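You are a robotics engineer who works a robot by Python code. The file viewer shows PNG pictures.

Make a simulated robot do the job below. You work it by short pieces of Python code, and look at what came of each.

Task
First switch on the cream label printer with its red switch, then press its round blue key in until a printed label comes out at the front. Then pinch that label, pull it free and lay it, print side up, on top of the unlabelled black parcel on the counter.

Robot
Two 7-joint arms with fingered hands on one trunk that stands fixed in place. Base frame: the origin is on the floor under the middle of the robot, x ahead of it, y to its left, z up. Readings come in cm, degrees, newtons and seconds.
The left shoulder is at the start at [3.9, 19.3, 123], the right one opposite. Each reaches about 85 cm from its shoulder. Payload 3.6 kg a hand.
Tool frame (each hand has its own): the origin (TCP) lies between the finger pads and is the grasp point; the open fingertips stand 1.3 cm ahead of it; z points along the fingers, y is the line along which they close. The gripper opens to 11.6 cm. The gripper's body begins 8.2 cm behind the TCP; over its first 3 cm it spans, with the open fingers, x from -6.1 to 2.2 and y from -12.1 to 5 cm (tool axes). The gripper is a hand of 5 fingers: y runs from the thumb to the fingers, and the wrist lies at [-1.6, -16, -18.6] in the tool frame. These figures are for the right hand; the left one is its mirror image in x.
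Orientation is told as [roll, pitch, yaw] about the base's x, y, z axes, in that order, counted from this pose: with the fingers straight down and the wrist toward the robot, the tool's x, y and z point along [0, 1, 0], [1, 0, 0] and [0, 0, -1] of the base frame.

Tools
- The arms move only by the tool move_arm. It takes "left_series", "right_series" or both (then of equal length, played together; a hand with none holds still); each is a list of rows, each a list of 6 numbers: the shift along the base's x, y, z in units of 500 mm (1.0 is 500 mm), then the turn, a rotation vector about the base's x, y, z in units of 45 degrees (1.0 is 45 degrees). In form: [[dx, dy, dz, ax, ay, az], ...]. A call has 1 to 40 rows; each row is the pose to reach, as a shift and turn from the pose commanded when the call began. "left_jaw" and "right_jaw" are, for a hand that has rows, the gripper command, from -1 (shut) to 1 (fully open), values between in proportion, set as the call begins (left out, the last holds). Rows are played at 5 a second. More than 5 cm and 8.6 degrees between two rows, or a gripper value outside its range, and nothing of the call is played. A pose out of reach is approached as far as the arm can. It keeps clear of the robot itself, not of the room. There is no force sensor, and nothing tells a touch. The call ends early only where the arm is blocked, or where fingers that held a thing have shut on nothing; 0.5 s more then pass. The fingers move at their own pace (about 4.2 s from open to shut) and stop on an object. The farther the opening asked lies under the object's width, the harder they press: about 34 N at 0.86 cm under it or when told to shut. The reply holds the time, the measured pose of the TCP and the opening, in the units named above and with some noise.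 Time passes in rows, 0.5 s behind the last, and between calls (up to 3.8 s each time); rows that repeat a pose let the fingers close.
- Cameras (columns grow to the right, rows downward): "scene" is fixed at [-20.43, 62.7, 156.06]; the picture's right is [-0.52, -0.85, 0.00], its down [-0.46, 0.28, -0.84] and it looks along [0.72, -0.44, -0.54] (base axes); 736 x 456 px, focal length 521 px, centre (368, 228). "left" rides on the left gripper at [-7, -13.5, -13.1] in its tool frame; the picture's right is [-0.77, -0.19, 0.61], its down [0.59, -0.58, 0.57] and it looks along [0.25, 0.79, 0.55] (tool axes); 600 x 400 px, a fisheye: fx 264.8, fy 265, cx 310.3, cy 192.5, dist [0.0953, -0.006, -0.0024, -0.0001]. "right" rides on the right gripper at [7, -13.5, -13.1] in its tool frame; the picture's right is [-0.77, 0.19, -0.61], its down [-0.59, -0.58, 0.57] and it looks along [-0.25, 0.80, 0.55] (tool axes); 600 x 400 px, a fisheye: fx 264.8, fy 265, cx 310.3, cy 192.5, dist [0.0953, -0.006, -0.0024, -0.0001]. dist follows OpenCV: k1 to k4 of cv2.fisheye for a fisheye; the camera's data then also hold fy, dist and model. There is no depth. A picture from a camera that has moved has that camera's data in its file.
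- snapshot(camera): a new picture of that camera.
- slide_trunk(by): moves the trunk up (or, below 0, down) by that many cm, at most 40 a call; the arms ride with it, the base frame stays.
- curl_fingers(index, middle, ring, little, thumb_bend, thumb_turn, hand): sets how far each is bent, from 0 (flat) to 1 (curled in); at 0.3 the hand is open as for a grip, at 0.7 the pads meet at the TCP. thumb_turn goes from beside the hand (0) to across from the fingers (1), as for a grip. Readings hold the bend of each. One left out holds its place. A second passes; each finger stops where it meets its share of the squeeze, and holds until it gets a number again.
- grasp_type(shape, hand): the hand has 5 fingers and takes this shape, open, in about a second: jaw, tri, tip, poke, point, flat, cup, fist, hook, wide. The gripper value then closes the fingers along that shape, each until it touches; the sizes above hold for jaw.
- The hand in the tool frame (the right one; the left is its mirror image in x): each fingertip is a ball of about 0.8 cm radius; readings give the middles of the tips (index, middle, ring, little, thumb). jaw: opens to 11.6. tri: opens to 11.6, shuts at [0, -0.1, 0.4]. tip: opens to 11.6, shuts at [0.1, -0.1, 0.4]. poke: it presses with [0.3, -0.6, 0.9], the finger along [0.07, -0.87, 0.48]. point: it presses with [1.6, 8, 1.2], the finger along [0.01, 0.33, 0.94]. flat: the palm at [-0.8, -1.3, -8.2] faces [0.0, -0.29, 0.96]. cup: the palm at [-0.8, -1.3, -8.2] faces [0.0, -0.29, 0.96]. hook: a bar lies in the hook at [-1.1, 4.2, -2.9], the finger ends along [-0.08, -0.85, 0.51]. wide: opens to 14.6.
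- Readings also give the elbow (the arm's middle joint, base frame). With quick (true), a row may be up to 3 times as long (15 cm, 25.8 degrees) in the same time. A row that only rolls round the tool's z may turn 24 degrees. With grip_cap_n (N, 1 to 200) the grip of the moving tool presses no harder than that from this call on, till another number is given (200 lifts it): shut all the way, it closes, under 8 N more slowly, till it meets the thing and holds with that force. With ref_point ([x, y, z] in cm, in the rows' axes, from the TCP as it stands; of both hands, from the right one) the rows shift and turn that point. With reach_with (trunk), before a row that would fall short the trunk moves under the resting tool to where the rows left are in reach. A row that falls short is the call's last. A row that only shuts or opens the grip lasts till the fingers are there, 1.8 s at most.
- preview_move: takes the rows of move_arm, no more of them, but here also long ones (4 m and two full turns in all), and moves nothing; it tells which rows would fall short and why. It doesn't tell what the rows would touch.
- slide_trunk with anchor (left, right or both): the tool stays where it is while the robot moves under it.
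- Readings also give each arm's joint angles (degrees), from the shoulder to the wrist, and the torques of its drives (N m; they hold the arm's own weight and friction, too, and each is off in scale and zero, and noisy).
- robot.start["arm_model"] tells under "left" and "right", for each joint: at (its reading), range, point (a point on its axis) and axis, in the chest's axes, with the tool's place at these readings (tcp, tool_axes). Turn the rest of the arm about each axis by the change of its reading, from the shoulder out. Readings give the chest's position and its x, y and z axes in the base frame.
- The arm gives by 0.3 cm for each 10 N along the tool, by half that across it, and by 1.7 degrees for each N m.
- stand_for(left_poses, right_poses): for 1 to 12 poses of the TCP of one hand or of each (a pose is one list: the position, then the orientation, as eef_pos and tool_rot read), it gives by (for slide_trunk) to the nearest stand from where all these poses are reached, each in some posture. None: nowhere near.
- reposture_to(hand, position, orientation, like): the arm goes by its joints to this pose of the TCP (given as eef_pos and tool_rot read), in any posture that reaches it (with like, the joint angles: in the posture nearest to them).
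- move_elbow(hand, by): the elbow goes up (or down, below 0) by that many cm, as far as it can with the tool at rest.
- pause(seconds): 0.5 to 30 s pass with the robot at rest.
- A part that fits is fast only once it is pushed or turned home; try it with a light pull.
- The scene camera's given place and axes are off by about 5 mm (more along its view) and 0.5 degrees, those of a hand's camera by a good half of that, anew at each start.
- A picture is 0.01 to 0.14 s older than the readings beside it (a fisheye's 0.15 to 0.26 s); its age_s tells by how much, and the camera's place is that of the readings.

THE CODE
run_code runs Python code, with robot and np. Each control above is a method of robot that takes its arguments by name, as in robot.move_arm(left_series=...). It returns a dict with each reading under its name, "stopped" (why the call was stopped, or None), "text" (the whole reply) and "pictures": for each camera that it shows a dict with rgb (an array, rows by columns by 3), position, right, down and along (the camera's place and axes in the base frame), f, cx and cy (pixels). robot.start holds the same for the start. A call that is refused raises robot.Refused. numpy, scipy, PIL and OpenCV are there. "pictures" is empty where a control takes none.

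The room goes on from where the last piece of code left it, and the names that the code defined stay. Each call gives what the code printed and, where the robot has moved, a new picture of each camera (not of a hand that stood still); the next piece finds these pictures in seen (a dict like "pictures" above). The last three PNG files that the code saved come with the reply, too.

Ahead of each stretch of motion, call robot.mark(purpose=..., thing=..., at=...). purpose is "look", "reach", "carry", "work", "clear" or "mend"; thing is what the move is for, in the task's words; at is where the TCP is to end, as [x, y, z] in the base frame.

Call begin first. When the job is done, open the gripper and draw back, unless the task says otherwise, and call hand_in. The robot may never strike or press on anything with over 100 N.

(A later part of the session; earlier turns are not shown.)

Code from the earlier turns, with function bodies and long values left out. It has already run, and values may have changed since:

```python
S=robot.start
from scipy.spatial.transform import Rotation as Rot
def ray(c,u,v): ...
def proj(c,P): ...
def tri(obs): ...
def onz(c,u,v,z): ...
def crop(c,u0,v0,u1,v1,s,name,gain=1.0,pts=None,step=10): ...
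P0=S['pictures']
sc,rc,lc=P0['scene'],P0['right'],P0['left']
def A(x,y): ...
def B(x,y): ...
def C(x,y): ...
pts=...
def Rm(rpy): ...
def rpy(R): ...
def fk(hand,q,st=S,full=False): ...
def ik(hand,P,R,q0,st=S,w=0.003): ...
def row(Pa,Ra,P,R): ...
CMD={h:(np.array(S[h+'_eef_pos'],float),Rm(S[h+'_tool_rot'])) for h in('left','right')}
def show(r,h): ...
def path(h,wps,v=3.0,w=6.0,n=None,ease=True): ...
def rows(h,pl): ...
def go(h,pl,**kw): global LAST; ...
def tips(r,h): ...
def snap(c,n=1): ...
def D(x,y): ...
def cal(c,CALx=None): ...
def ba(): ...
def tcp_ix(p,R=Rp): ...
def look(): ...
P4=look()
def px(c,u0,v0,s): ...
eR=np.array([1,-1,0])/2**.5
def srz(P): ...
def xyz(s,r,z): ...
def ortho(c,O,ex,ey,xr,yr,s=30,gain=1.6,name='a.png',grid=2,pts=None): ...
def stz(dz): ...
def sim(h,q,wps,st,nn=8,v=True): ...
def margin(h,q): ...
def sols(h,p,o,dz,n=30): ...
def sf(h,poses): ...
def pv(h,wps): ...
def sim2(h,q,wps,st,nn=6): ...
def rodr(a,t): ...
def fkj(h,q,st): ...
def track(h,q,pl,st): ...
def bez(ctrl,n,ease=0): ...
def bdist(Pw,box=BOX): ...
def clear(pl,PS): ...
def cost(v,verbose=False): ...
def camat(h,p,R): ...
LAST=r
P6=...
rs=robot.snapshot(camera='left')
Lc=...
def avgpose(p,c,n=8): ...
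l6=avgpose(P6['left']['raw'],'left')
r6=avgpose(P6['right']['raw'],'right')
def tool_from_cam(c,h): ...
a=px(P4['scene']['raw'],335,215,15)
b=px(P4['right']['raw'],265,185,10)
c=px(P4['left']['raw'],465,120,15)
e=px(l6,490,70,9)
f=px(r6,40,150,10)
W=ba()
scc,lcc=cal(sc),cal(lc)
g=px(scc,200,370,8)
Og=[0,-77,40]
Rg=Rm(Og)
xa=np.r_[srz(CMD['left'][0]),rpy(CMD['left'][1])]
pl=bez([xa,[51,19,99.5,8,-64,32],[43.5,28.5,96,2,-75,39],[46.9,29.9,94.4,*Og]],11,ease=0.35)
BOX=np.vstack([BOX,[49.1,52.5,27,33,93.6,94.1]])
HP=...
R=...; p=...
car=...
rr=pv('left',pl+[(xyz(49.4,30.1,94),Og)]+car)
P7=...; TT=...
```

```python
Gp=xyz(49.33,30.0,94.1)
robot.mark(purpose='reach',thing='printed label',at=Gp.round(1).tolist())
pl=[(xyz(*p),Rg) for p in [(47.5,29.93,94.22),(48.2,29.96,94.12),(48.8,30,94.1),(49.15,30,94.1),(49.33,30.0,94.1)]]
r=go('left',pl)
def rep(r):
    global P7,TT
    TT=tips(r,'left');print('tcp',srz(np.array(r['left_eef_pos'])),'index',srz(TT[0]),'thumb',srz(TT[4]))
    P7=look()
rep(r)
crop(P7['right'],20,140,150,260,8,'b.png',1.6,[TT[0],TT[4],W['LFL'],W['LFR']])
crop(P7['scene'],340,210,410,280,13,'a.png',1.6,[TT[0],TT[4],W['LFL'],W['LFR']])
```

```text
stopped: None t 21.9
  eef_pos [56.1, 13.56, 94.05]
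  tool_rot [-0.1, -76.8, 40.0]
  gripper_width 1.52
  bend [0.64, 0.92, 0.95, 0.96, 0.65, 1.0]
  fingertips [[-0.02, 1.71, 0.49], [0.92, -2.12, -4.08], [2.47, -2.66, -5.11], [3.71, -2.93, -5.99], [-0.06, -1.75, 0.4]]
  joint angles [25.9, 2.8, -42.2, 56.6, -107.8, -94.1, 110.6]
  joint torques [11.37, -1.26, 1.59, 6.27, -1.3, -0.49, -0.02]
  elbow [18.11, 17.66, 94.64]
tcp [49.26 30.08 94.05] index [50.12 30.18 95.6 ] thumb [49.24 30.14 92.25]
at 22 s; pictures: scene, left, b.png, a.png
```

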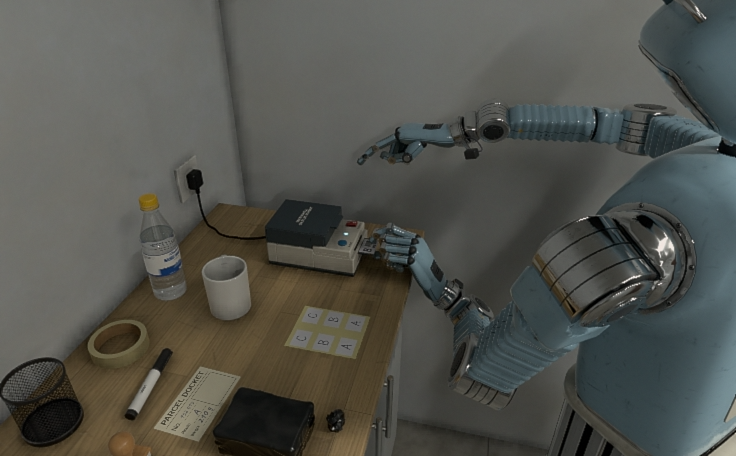

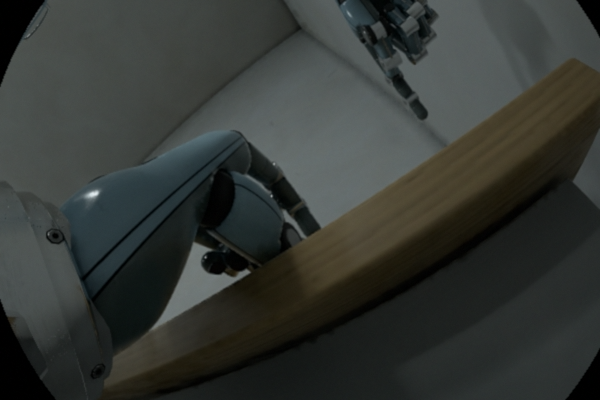

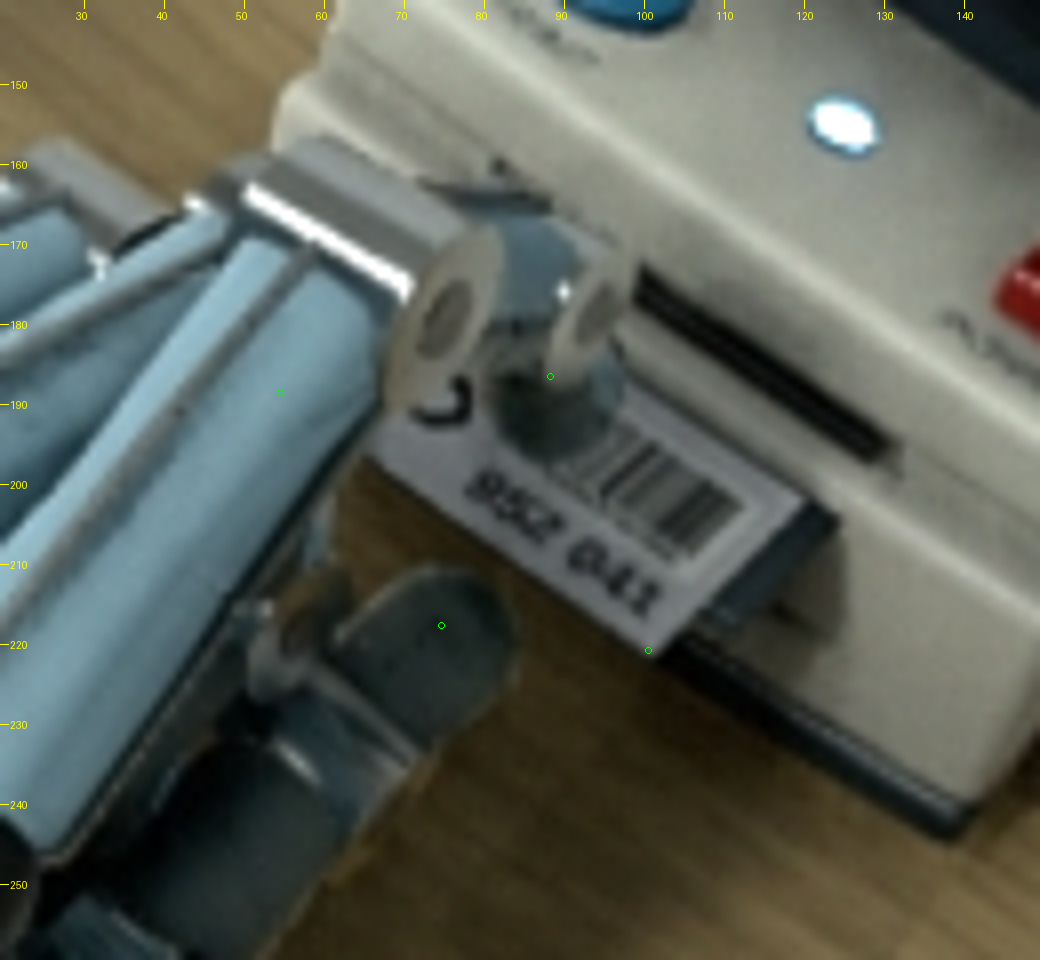

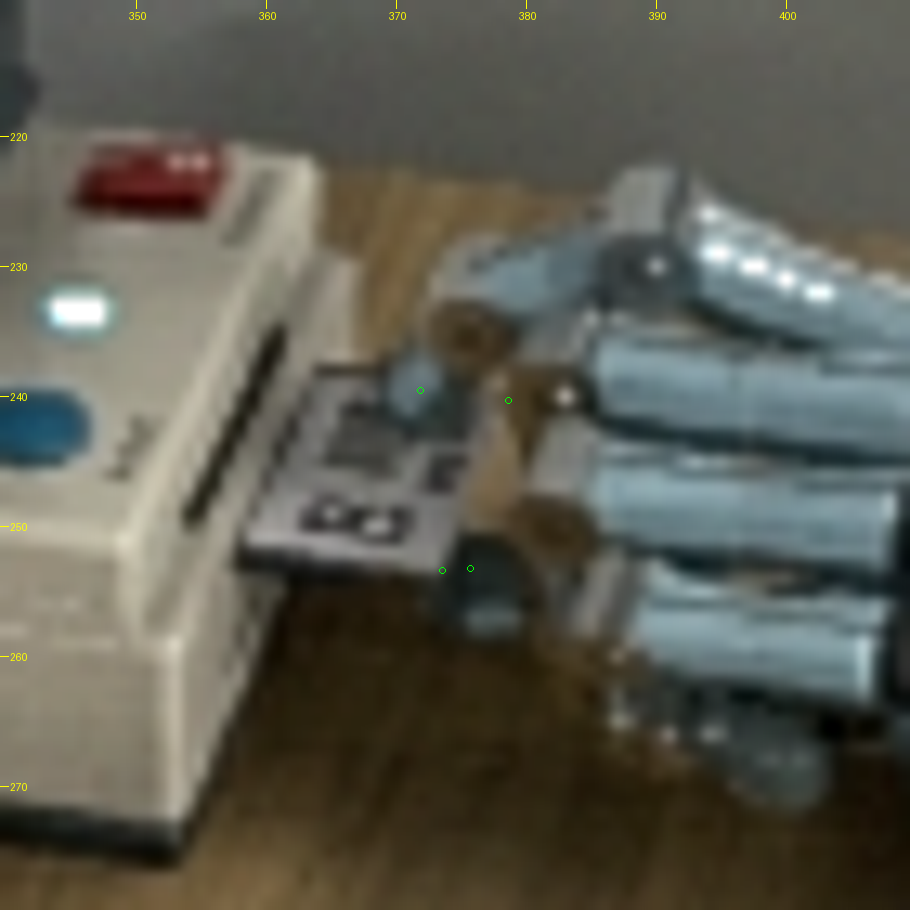

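```python
Gp=xyz(49.53,30.0,94.14)
robot.mark(purpose='reach',thing='printed label',at=Gp.round(1).tolist())
r=go('left',[(Gp,Rg)]*4,left_jaw=-1,grip_cap_n=10)
rep(r)
crop(P7['right'],20,140,150,260,8,'b.png',1.6,[TT[0],TT[4],W['LFL'],W['LFR']])
crop(P7['scene'],340,210,410,280,13,'a.png',1.6,[TT[0],TT[4],W['LFL'],W['LFR']])
```

```text
stopped: None t 23.2
  eef_pos [56.23, 13.79, 94.11]
  tool_rot [0.0, -77.0, 39.9]
  gripper_width 0.17
  bend [0.69, 0.92, 0.95, 0.96, 0.69, 1.0]
  fingertips [[-0.12, 0.89, 0.49], [0.88, -1.91, -4.17], [2.47, -2.66, -5.11], [3.71, -2.93, -5.99], [-0.08, -1.37, 0.52]]
  joint angles [26.0, 3.1, -42.1, 56.8, -107.6, -93.8, 110.6]
  joint torques [10.95, -1.79, 1.41, 5.4, -1.26, -0.46, 0.02]
  elbow [18.21, 17.95, 94.75]
tcp [49.51 30.01 94.11] index [50.18 30.19 94.87] thumb [49.7  30.11 92.66]
at 23 s; pictures: scene, left, b.png, a.png
```

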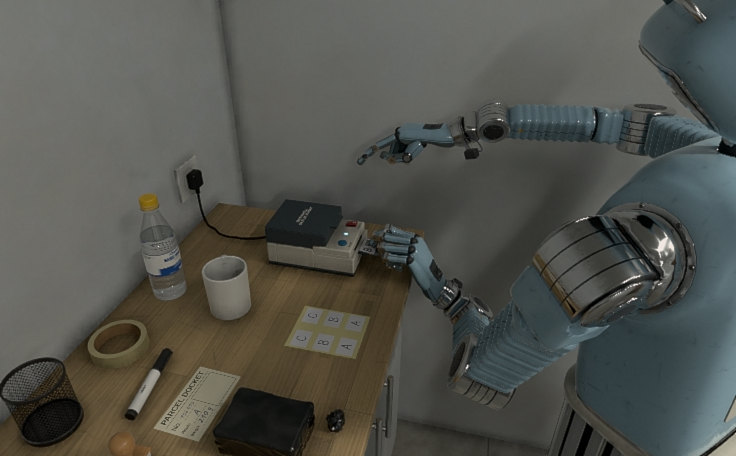

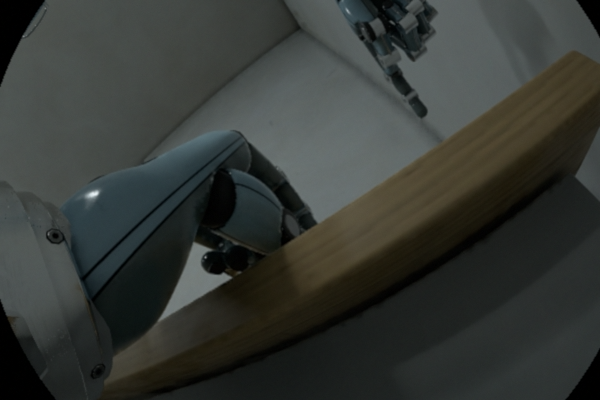

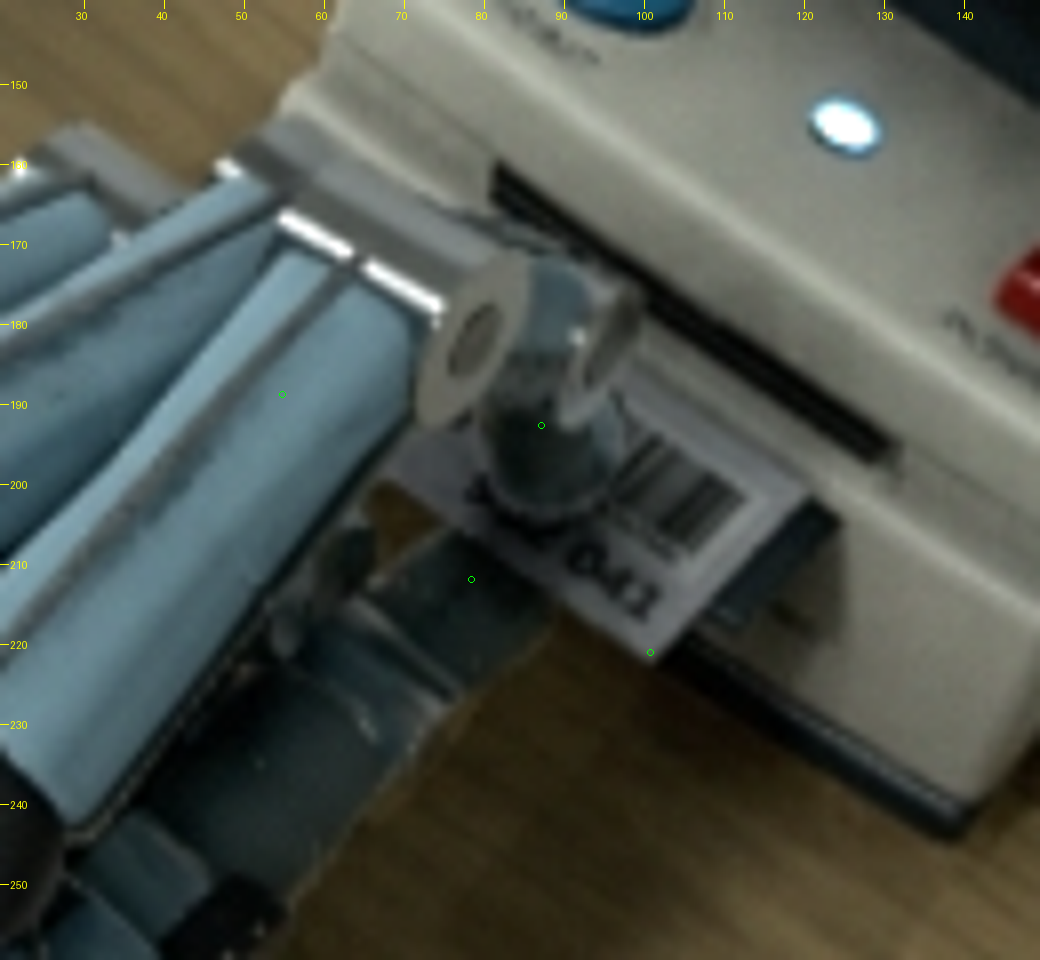

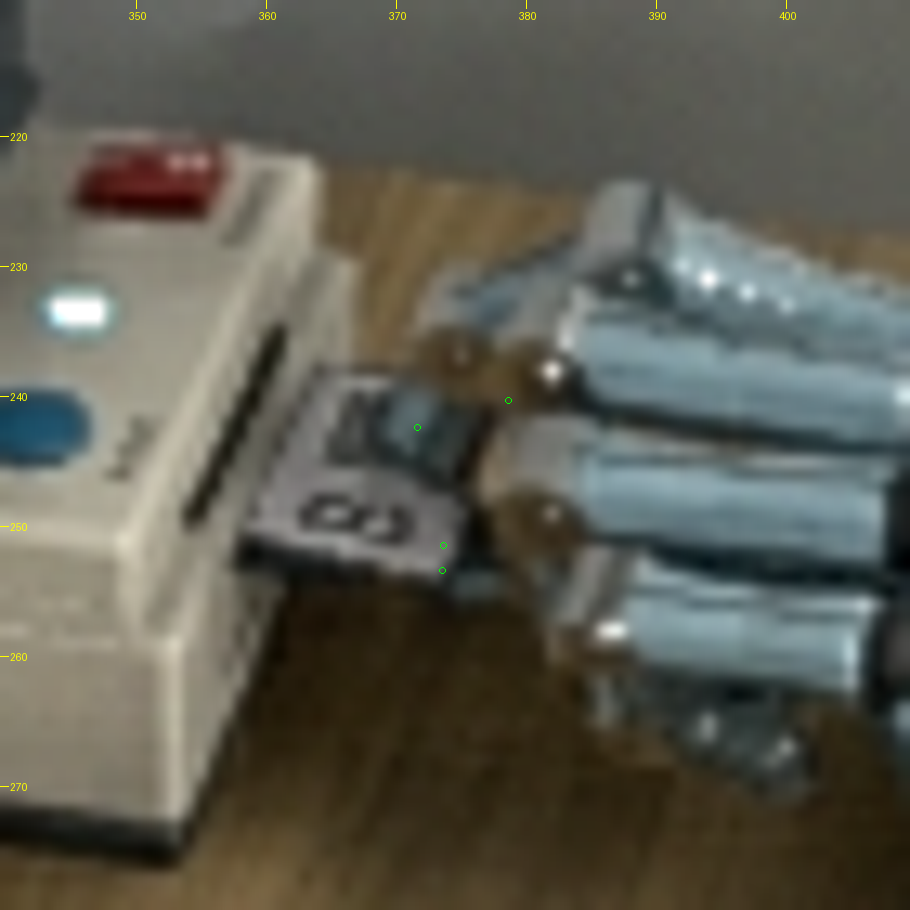

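```python
r=robot.pause(seconds=0.5);LAST=r;show(r,'left')
rep(r)
crop(P7['right'],20,140,150,260,8,'b.png',1.9,[TT[0],TT[4],W['LFL'],W['LFR']])
crop(P7['scene'],340,210,410,280,13,'a.png',1.9,[TT[0],TT[4],W['LFL'],W['LFR']])
```

```text
stopped: None t 23.9
  eef_pos [56.22, 13.82, 94.15]
  tool_rot [-0.1, -77.0, 40.1]
  gripper_width 0.11
  bend [0.7, 0.93, 0.98, 1.0, 0.69, 1.0]
  fingertips [[-0.27, 0.67, 0.38], [0.95, -1.63, -4.35], [2.46, -2.68, -5.83], [3.67, -2.83, -6.59], [-0.2, -0.79, 0.3]]
  joint angles [26.0, 3.1, -42.1, 56.8, -107.7, -93.8, 110.6]
  joint torques [10.92, -1.77, 1.15, 5.4, -0.98, -0.07, 0.02]
  elbow [17.96, 17.74, 94.67]
tcp [49.53 29.98 94.15] index [50.02 30.3  94.72] thumb [49.62 30.19 93.31]
at 24 s; pictures: scene, b.png, a.png
```

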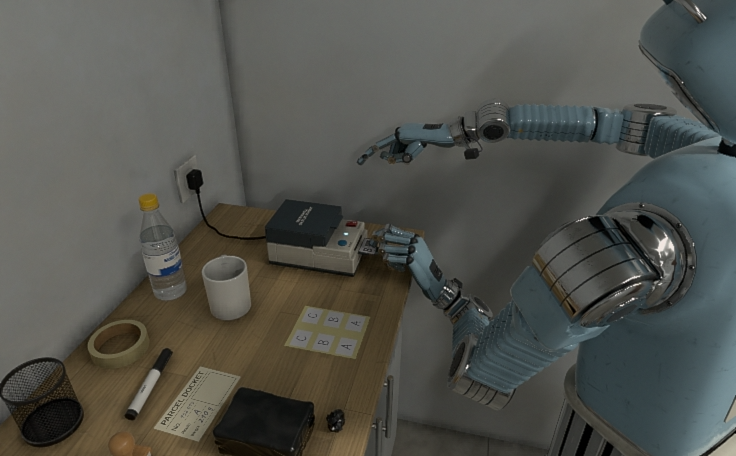

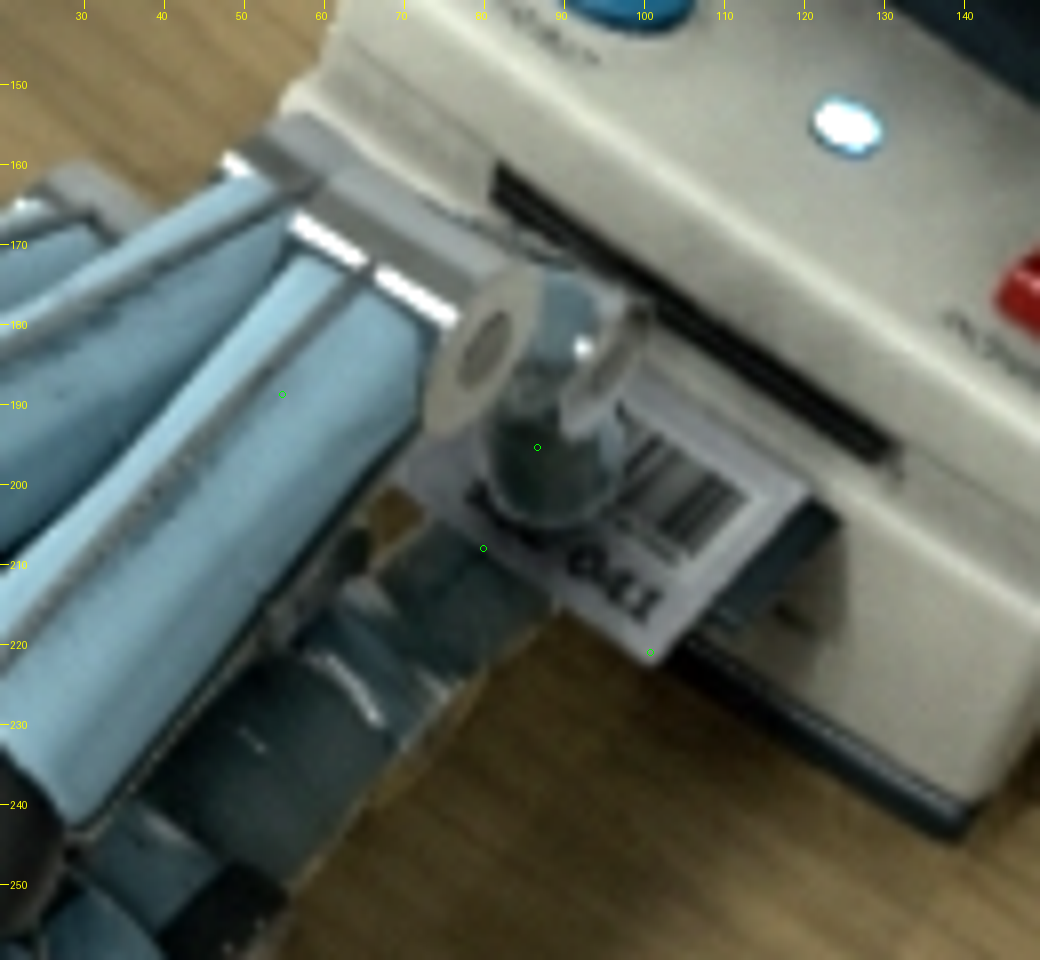

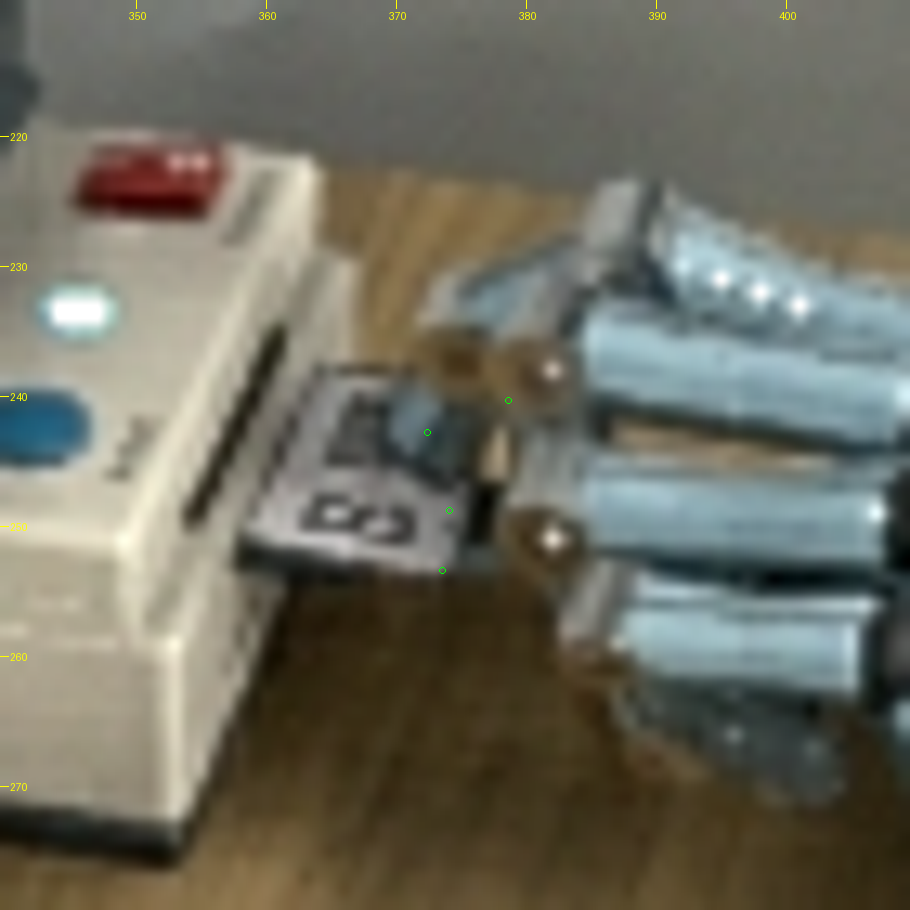

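```python
pl=[(xyz(49.53-d,30,94.14+h),Rg) for d,h in [(.12,.02),(.35,.06),(.7,.14),(1.15,.27),(1.75,.45),(2.45,.7),(3.2,1.0)]]
robot.mark(purpose='work',thing='printed label',at=pl[-1][0].round(1).tolist())
r=go('left',pl)
rep(r)
crop(P7['right'],10,140,150,270,7,'b.png',1.7,[TT[0],TT[4]])
crop(P7['scene'],345,205,425,280,12,'a.png',1.7,[TT[0],TT[4]])
crop(P7['left'],260,190,390,300,8,'c.png',2,[TT[0],TT[4]])
```

```text
stopped: None t 25.7
  eef_pos [54.03, 11.53, 95.15]
  tool_rot [0.1, -76.8, 39.8]
  gripper_width 0.03
  bend [0.71, 0.93, 1.0, 1.0, 0.69, 1.0]
  fingertips [[-0.17, 0.51, 0.43], [0.92, -1.66, -4.37], [2.62, -2.51, -6.51], [3.82, -2.7, -7.1], [-0.16, -0.69, 0.2]]
  joint angles [23.3, 2.2, -44.0, 62.8, -109.4, -94.5, 105.4]
  joint torques [11.01, -2.67, 1.31, 5.75, -1.45, -0.46, 0.05]
  elbow [16.48, 17.41, 94.07]
tcp [46.36 30.05 95.15] index [46.88 30.27 95.55] thumb [46.38 30.21 94.43]
at 26 s; pictures: scene, left, b.png, a.png, c.png
```

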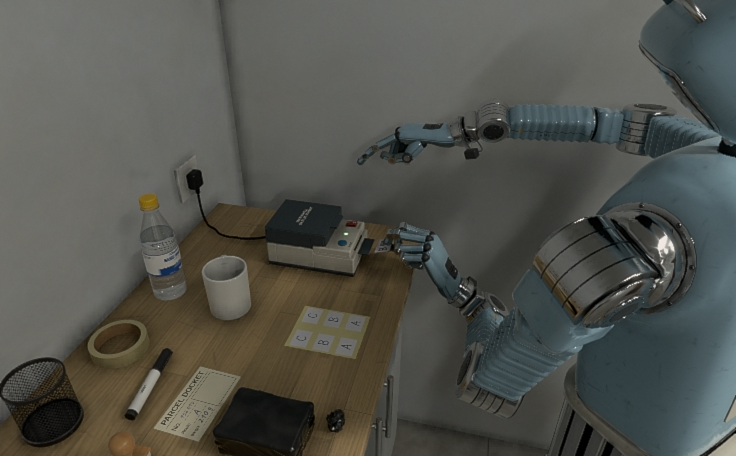

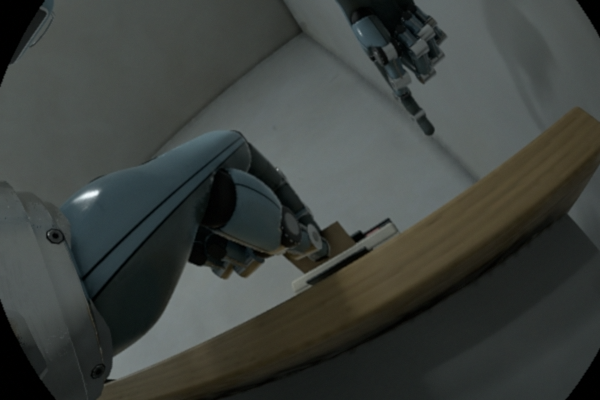

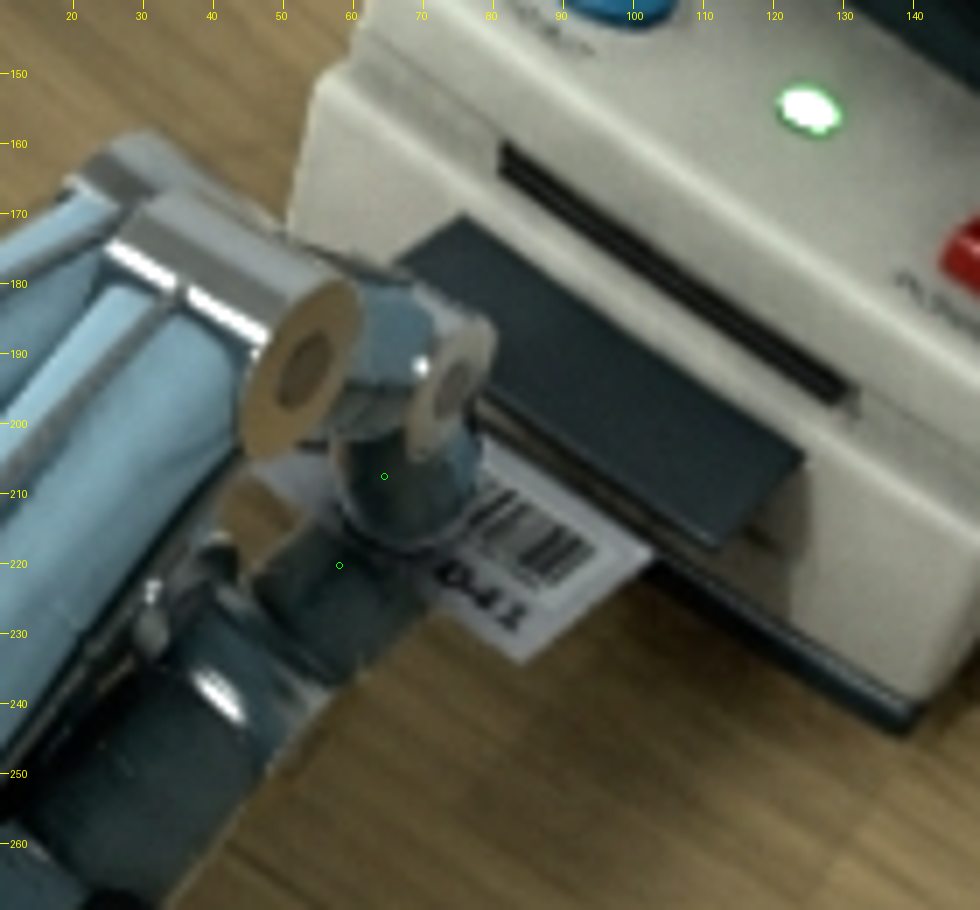

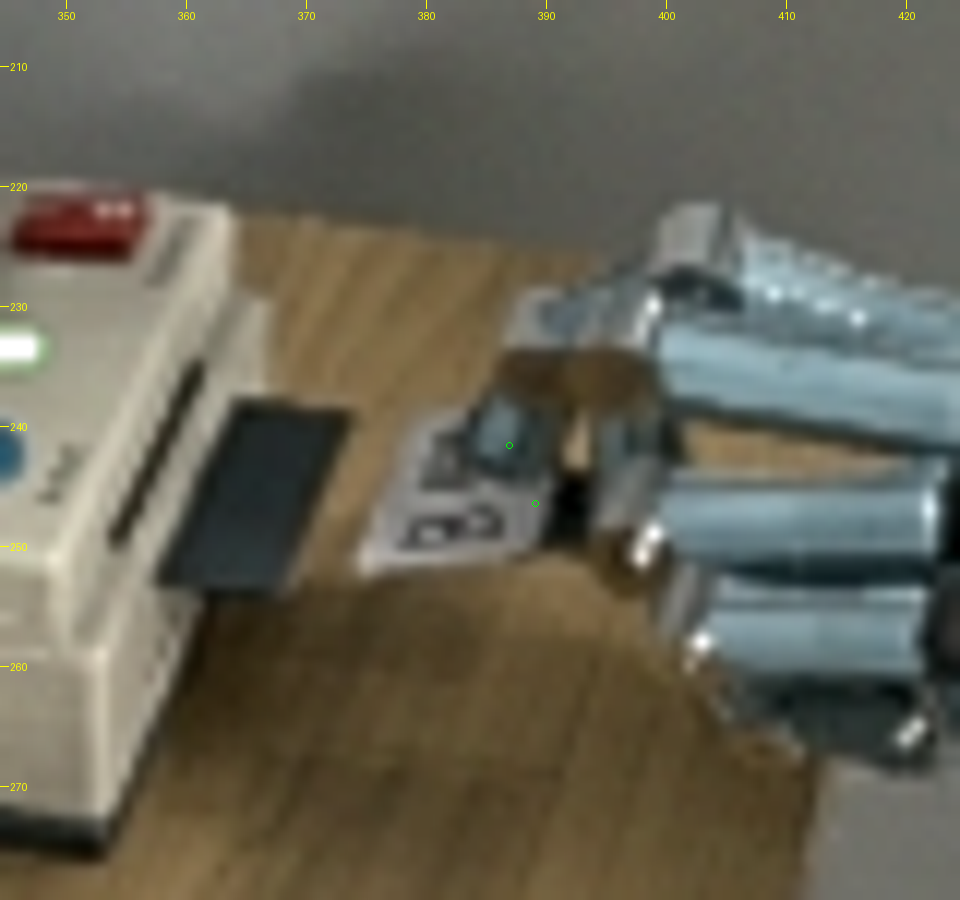

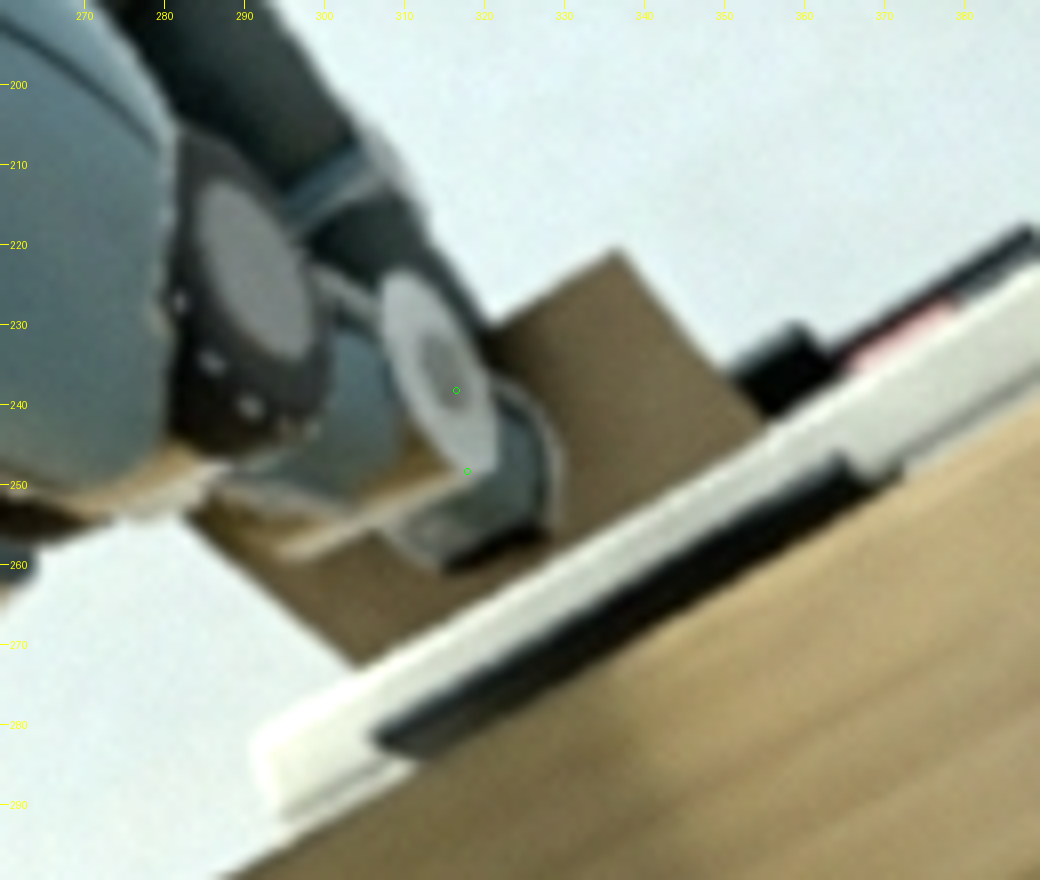

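```python
a=px(P7['scene'],345,205,12);b=px(P7['right'],10,140,7);c=px(P7['left'],260,190,8)
On=np.array(LAST['left_eef_pos']);Rn=Rm(LAST['left_tool_rot'])
LT={}
for k,o in {'FR':[b(521,666),c(617,245)],'BR':[a(417,417),b(654,553),c(768,423)],'BL':[a(358,575),c(357,670)]}.items():
    P,e=tri(o);LT[k]=Rn.T@(P-On);print(k,srz(P),e,'tool',LT[k].round(2))
LT['FL']=LT['FR']+LT['BL']-LT['BR'];print(LT['FL'].round(2),np.linalg.norm(LT['FR']-LT['BR']),np.linalg.norm(LT['BL']-LT['BR']))
P,e=tri([b(197,580),c(440,372)]);print('thumb IP disc',(Rn.T@(P-On)).round(2),e)
for th in (40,45,50,55,60):
    R=Rm([0,th-90,40]);print(th,{k:srz(R@v) for k,v in LT.items()},'thumb bottom',(R@[0,-.9,.3])[2]-.88)
```

```text
FR [45.98 32.66 95.35] [[-2.1, -1.0], [2.2, -0.7]] tool [-2.63  0.16 -0.18]
BR [49.04 32.58 94.47] [[-0.0, -0.6], [-2.2, -0.4], [1.7, 0.6]] tool [-2.28  0.    2.98]
BL [48.92 27.39 94.46] [[0.1, -0.3], [-0.1, 0.7]] tool [ 2.88 -0.14  2.41]
[ 2.53  0.02 -0.75] 3.186675383530615 5.191733814440027
thumb IP disc [-0.19 -0.56 -1.27] [[8.2, 3.6], [-9.1, 1.6]]
40 {'FR': array([-0.26,  2.62,  0.24]), 'BR': array([ 2.08,  2.47, -1.91]), 'BL': array([ 2.  , -2.71, -1.66]), 'FL': array([-0.34, -2.57,  0.5 ])} thumb bottom -1.762276281713042
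45 {'FR': array([-0.24,  2.62,  0.25]), 'BR': array([ 1.9 ,  2.46, -2.11]), 'BL': array([ 1.85, -2.73, -1.81]), 'FL': array([-0.3 , -2.56,  0.55])} thumb bottom -1.7285281374238572
50 {'FR': array([-0.22,  2.62,  0.25]), 'BR': array([ 1.71,  2.44, -2.28]), 'BL': array([ 1.68, -2.74, -1.94]), 'FL': array([-0.25, -2.56,  0.59])} thumb bottom -1.688322181653579
55 {'FR': array([-0.2 ,  2.62,  0.24]), 'BR': array([ 1.5 ,  2.42, -2.44]), 'BL': array([ 1.51, -2.75, -2.06]), 'FL': array([-0.2 , -2.55,  0.63])} thumb bottom -1.641964406002639
60 {'FR': array([-0.18,  2.63,  0.24]), 'BR': array([ 1.29,  2.4 , -2.58]), 'BL': array([ 1.33, -2.77, -2.16]), 'FL': array([-0.14, -2.55,  0.66])} thumb bottom -1.5898076211353316
at 26 s; pictures: none, as the robot has not moved
```

```python
def Rt(d): return Rot.from_rotvec(-eR*np.radians(d)).as_matrix()@Rg
Rpl=Rt(37);print(rpy(Rpl).round(1),{k:srz(Rpl@v) for k,v in LT.items()})
xa=np.r_[srz(CMD['left'][0]),Og]
from math import comb
def bz(ctrl,n,ease):
    ctrl=np.array(ctrl,float);k=len(ctrl)-1;t=np.arange(1,n+1)/n;t=t-ease*np.sin(2*np.pi*t)/(2*np.pi)
    return sum(comb(k,i)*(t**i*(1-t)**(k-i))[:,None]*ctrl[i] for i in range(k+1))
X=bz([[46.33,30,95.14,0],[43.5,24,100.5,10],[54,-6,99,28],[55.3,-15.3,97.9,37]],22,0.5)
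pl=[(xyz(*x[:3]),Rt(x[3])) for x in X]
HP=np.array([[0,-.9,.4,.9],[2.8,0,2.5,0],[-2.3,0,3,0],[0,-3.3,-4.5,1.5],[0,-3.8,-9,1.6],[3.5,-8,-11.5,2],[1.6,-11.5,-14.5,4],[1.6,-16,-18.6,6],[-7,-13.5,-13.1,2.5]])
BX=np.delete(BOX,6,0)
Q,PS=track('left',LAST['left_joint angles'],pl,S)
for (p,R),q,ps in zip(pl,Q,PS): print(srz(p).round(1),(bdist(p+HP[:,:3]@R.T,BX)-HP[:,3]).min().round(1),q.round(),srz(ps[3]).round())
rr=pv('left',pl+[(xyz(55.6,-15.5,96),Rpl),(xyz(52,-15.5,96),Rpl),(xyz(44,-15.5,100),Rpl)])
```

```text
[ -3.9 -40.   43.5] {'FR': array([-0.18,  2.61,  0.38]), 'BR': array([ 1.75,  2.53, -2.16]), 'BL': array([ 1.63, -2.66, -2.08]), 'FL': array([-0.29, -2.58,  0.45])}
[46.2 29.6 95.5] 0.7 [  22.    3.  -44.   65. -109.  -94.  104.] [24. -1. 94.]
[46.  29.  95.9] 1.1 [  21.    4.  -44.   69. -109.  -93.  102.] [24. -2. 94.]
[45.9 28.2 96.2] 1.5 [  19.    5.  -44.   73. -109.  -92.  100.] [24. -3. 93.]
[45.8 27.2 96.7] 1.8 [  17.    6.  -44.   78. -108.  -91.   98.] [24. -5. 93.]
[45.9 25.9 97.1] 2.2 [  15.    8.  -44.   83. -107.  -89.   96.] [23. -6. 93.]
[46.  24.1 97.5] 2.5 [  12.   10.  -44.   89. -106.  -88.   94.] [23. -8. 92.]
[46.3 21.9 98. ] 3.5 [   9.   12.  -43.   96. -104.  -86.   92.] [ 23. -10.  92.]
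[46.8 19.2 98.3] 3.9 [   5.   15.  -42.  103. -102.  -85.   90.] [ 23. -13.  92.]
[47.5 16.  98.6] 6.1 [  1.  19. -41. 110. -99. -83.  89.] [ 23. -16.  93.]
[48.3 12.4 98.8] 7.1 [ -4.  24. -38. 117. -95. -82.  88.] [ 23. -20.  94.]
[49.3  8.6 98.9] 7.5 [ -9.  28. -35. 124. -90. -80.  88.] [ 22. -24.  95.]
[50.3  4.8 99. ] 7.6 [-15.  34. -31. 129. -85. -79.  90.] [ 22. -27.  97.]
[51.3  1.  98.9] 7.6 [-20.  39. -27. 133. -80. -78.  93.] [ 22. -31.  99.]
[52.2 -2.4 98.8] 5.8 [-26.  44. -22. 135. -75. -77.  97.] [ 22. -34. 102.]
[53.  -5.4 98.7] 3.4 [-31.  49. -17. 137. -70. -76. 101.] [ 22. -36. 105.]
[53.7 -7.9 98.5] 2.5 [-37.  52. -13. 137. -67. -75. 106.] [ 22. -38. 108.]
[54.2 -9.9 98.4] 2.3 [-41.  55.  -9. 137. -64. -73. 110.] [ 22. -39. 110.]
[ 54.6 -11.6  98.3] 2.1 [-45.  57.  -6. 137. -62. -72. 113.] [ 22. -40. 112.]
[ 54.8 -12.8  98.2] 1.9 [-48.  59.  -4. 136. -61. -71. 115.] [ 21. -41. 114.]
[ 55.  -13.8  98.1] 1.7 [-50.  60.  -2. 136. -60. -70. 117.] [ 21. -41. 115.]
[ 55.2 -14.6  98. ] 1.6 [-52.  60.  -0. 136. -59. -69. 119.] [ 21. -41. 116.]
[ 55.3 -15.3  97.9] 1.5 [-54.  61.   1. 135. -58. -68. 120.] [ 21. -42. 116.]
left hand would fall short: row 25 (row 25: joint 4 at its end (1 is at the shoulder); short by 3.6 cm and 0.0 degrees; another posture of the arm reaches the last pose; with reach_with the robot looks for a place from which the rows are in reach)
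left fingertips at the last pose, as now bent (base frame): [[20.8, 42.4, 100.1], [16.4, 40.2, 102.3], [13.7, 40.2, 103.2], [12.5, 40.7, 103.5], [19.9, 41.6, 99.4]]
at 26 s; pictures: scene
```

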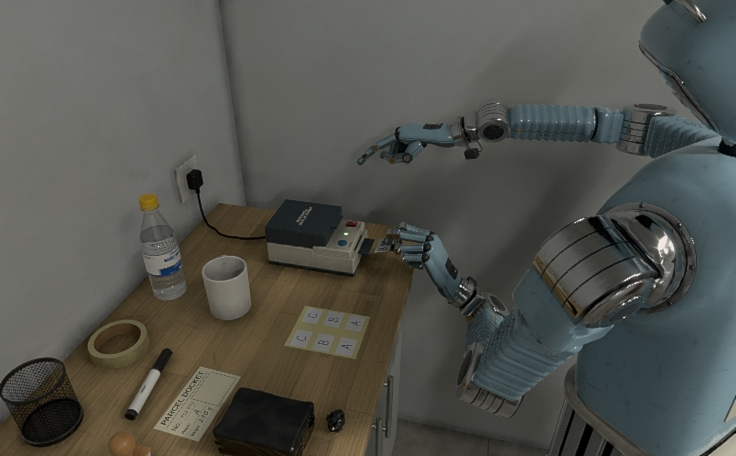

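```python
robot.mark(purpose='carry',thing='printed label',at=xyz(55.6,-15.5,96.1).round(1).tolist())
r=go('left',pl)
rep(r)
On=np.array(r['left_eef_pos']);Rn=Rm(r['left_tool_rot'])
LW=[On+Rn@v for v in LT.values()]
PC=[xyz(s,rr_,93.8) for s in (49.35,60.95) for rr_ in (-11.4,-19.7)]
crop(P7['scene'],190,340,360,456,7,'a.png',2,LW+PC)
crop(P7['left'],210,190,430,370,5,'c.png',2,LW+PC)
```

```text
stopped: None t 30.6
  eef_pos [28.41, 49.85, 97.94]
  tool_rot [-4.1, -40.0, 43.7]
  gripper_width 0.03
  bend [0.71, 0.93, 1.0, 1.0, 0.69, 1.0]
  fingertips [[-0.17, 0.51, 0.43], [0.92, -1.66, -4.37], [2.62, -2.51, -6.51], [3.82, -2.7, -7.1], [-0.16, -0.69, 0.2]]
  joint angles [-53.6, 63.2, 0.1, 135.3, -58.2, -69.9, 121.9]
  joint torques [-1.56, 5.81, 5.12, 3.88, -1.57, -0.94, -0.01]
  elbow [-13.82, 44.83, 116.97]
tcp [ 55.34 -15.16  97.94] index [ 55.99 -14.95  97.95] thumb [ 54.93 -15.    97.35]
at 31 s; pictures: scene, left, a.png, c.png
```

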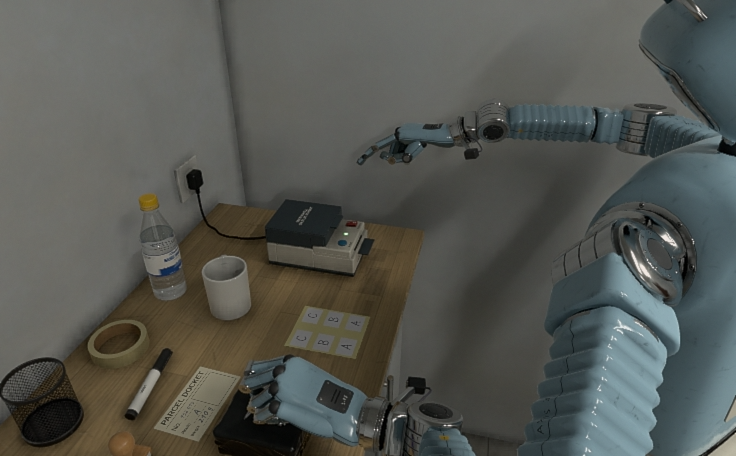

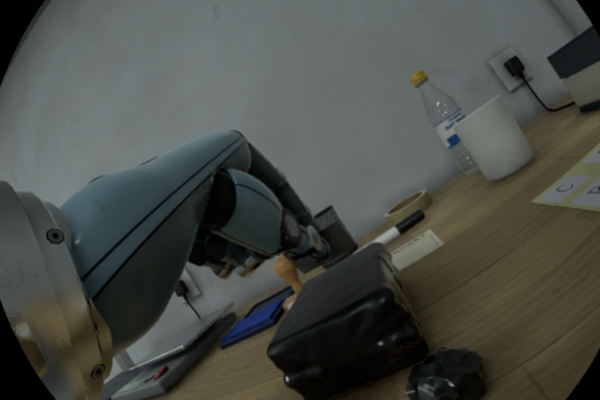

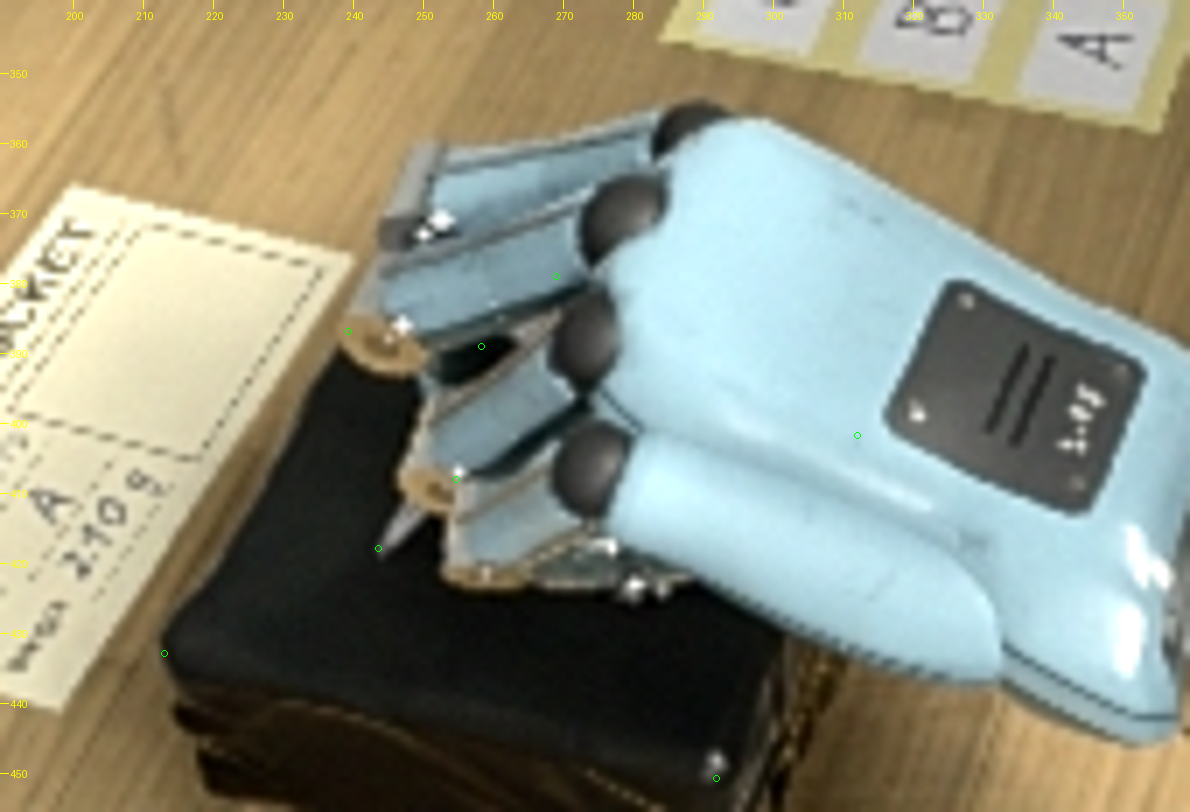

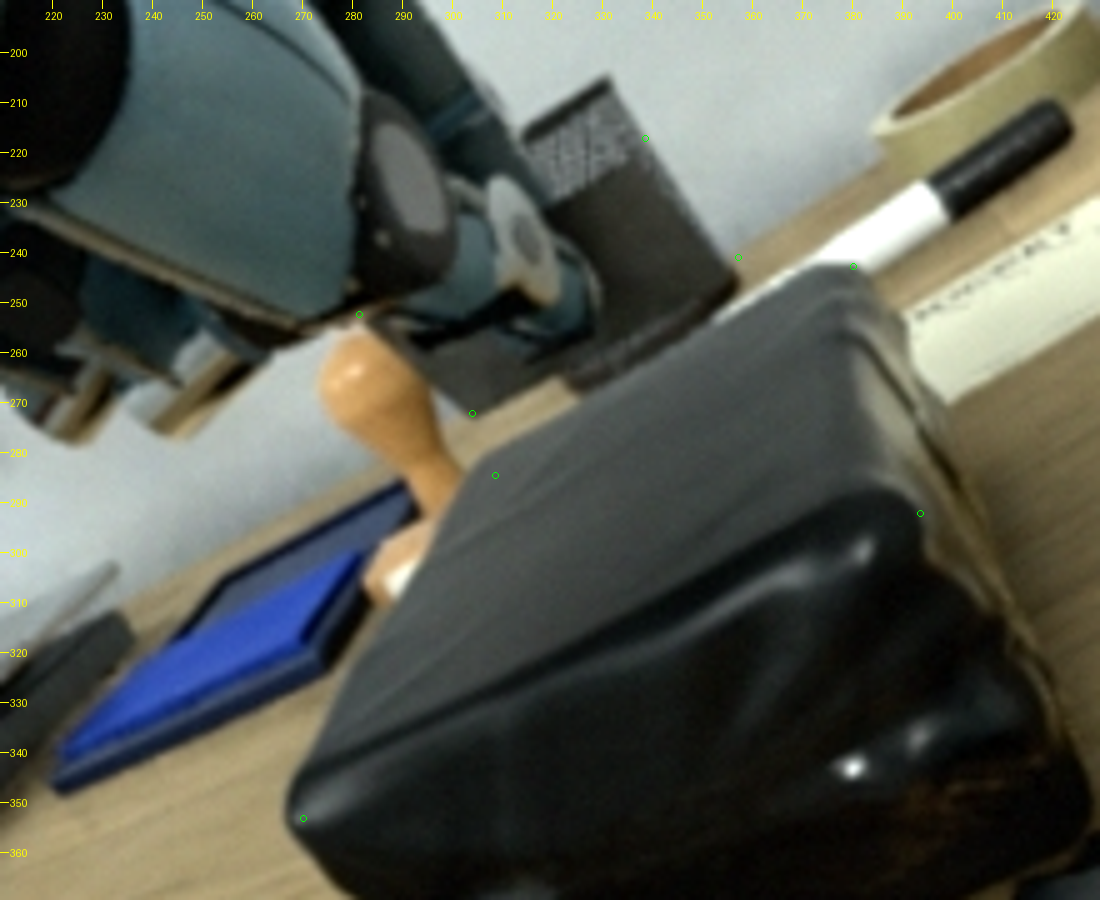

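```python
pl=[(xyz(*p),Rpl) for p in [(55.42,-15.38,97.4),(55.58,-15.48,96.85),(55.67,-15.55,96.42),(55.7,-15.58,96.2)]]
robot.mark(purpose='carry',thing='printed label',at=pl[-1][0].round(1).tolist())
r=go('left',pl)
rep(r)
crop(P7['left'],240,180,420,330,6,'a.png',2.2)
robot.mark(purpose='clear',thing='printed label',at=xyz(52.7,-15.58,96.5).round(1).tolist())
r=robot.curl_fingers(index=0.58,hand='left');LAST=r;show(r,'left')
rep(r)
crop(P7['scene'],190,340,360,456,7,'b.png',2)
crop(P7['left'],240,180,420,330,6,'c.png',2.2)
```

```text
stopped: None t 31.6
  eef_pos [28.3, 50.43, 96.39]
  tool_rot [-4.1, -40.2, 43.7]
  gripper_width 0.0
  bend [0.71, 0.93, 1.0, 1.0, 0.7, 1.0]
  fingertips [[-0.18, 0.51, 0.4], [1.02, -1.59, -4.47], [2.62, -2.51, -6.51], [3.82, -2.7, -7.1], [0.05, -0.67, 0.32]]
  joint angles [-51.6, 61.6, -2.1, 131.9, -60.5, -68.6, 123.5]
  joint torques [-2.89, 6.06, 4.91, 3.77, -0.98, -0.53, -0.03]
  elbow [-13.73, 44.76, 115.98]
tcp [ 55.67 -15.65  96.39] index [ 56.3  -15.43  96.42] thumb [ 55.37 -15.68  95.71]
stopped: None t 32.9
  eef_pos [28.28, 50.42, 96.3]
  tool_rot [-4.1, -40.0, 43.7]
  gripper_width 1.08
  bend [0.63, 0.92, 1.0, 1.0, 0.7, 1.0]
  fingertips [[-0.24, 1.84, 0.52], [0.96, -1.39, -4.39], [2.62, -2.51, -6.51], [3.82, -2.7, -7.1], [-0.22, -0.66, 0.32]]
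  joint angles [-51.5, 61.7, -2.1, 131.8, -60.4, -68.5, 123.4]
  joint torques [-1.48, 7.03, 5.48, 4.21, -1.45, -0.88, 0.06]
  elbow [-13.73, 44.76, 115.98]
tcp [ 55.65 -15.66  96.3 ] index [ 57.37 -15.34  97.1 ] thumb [ 55.33 -15.42  95.64]
at 33 s; pictures: scene, left, a.png, b.png, c.png
```

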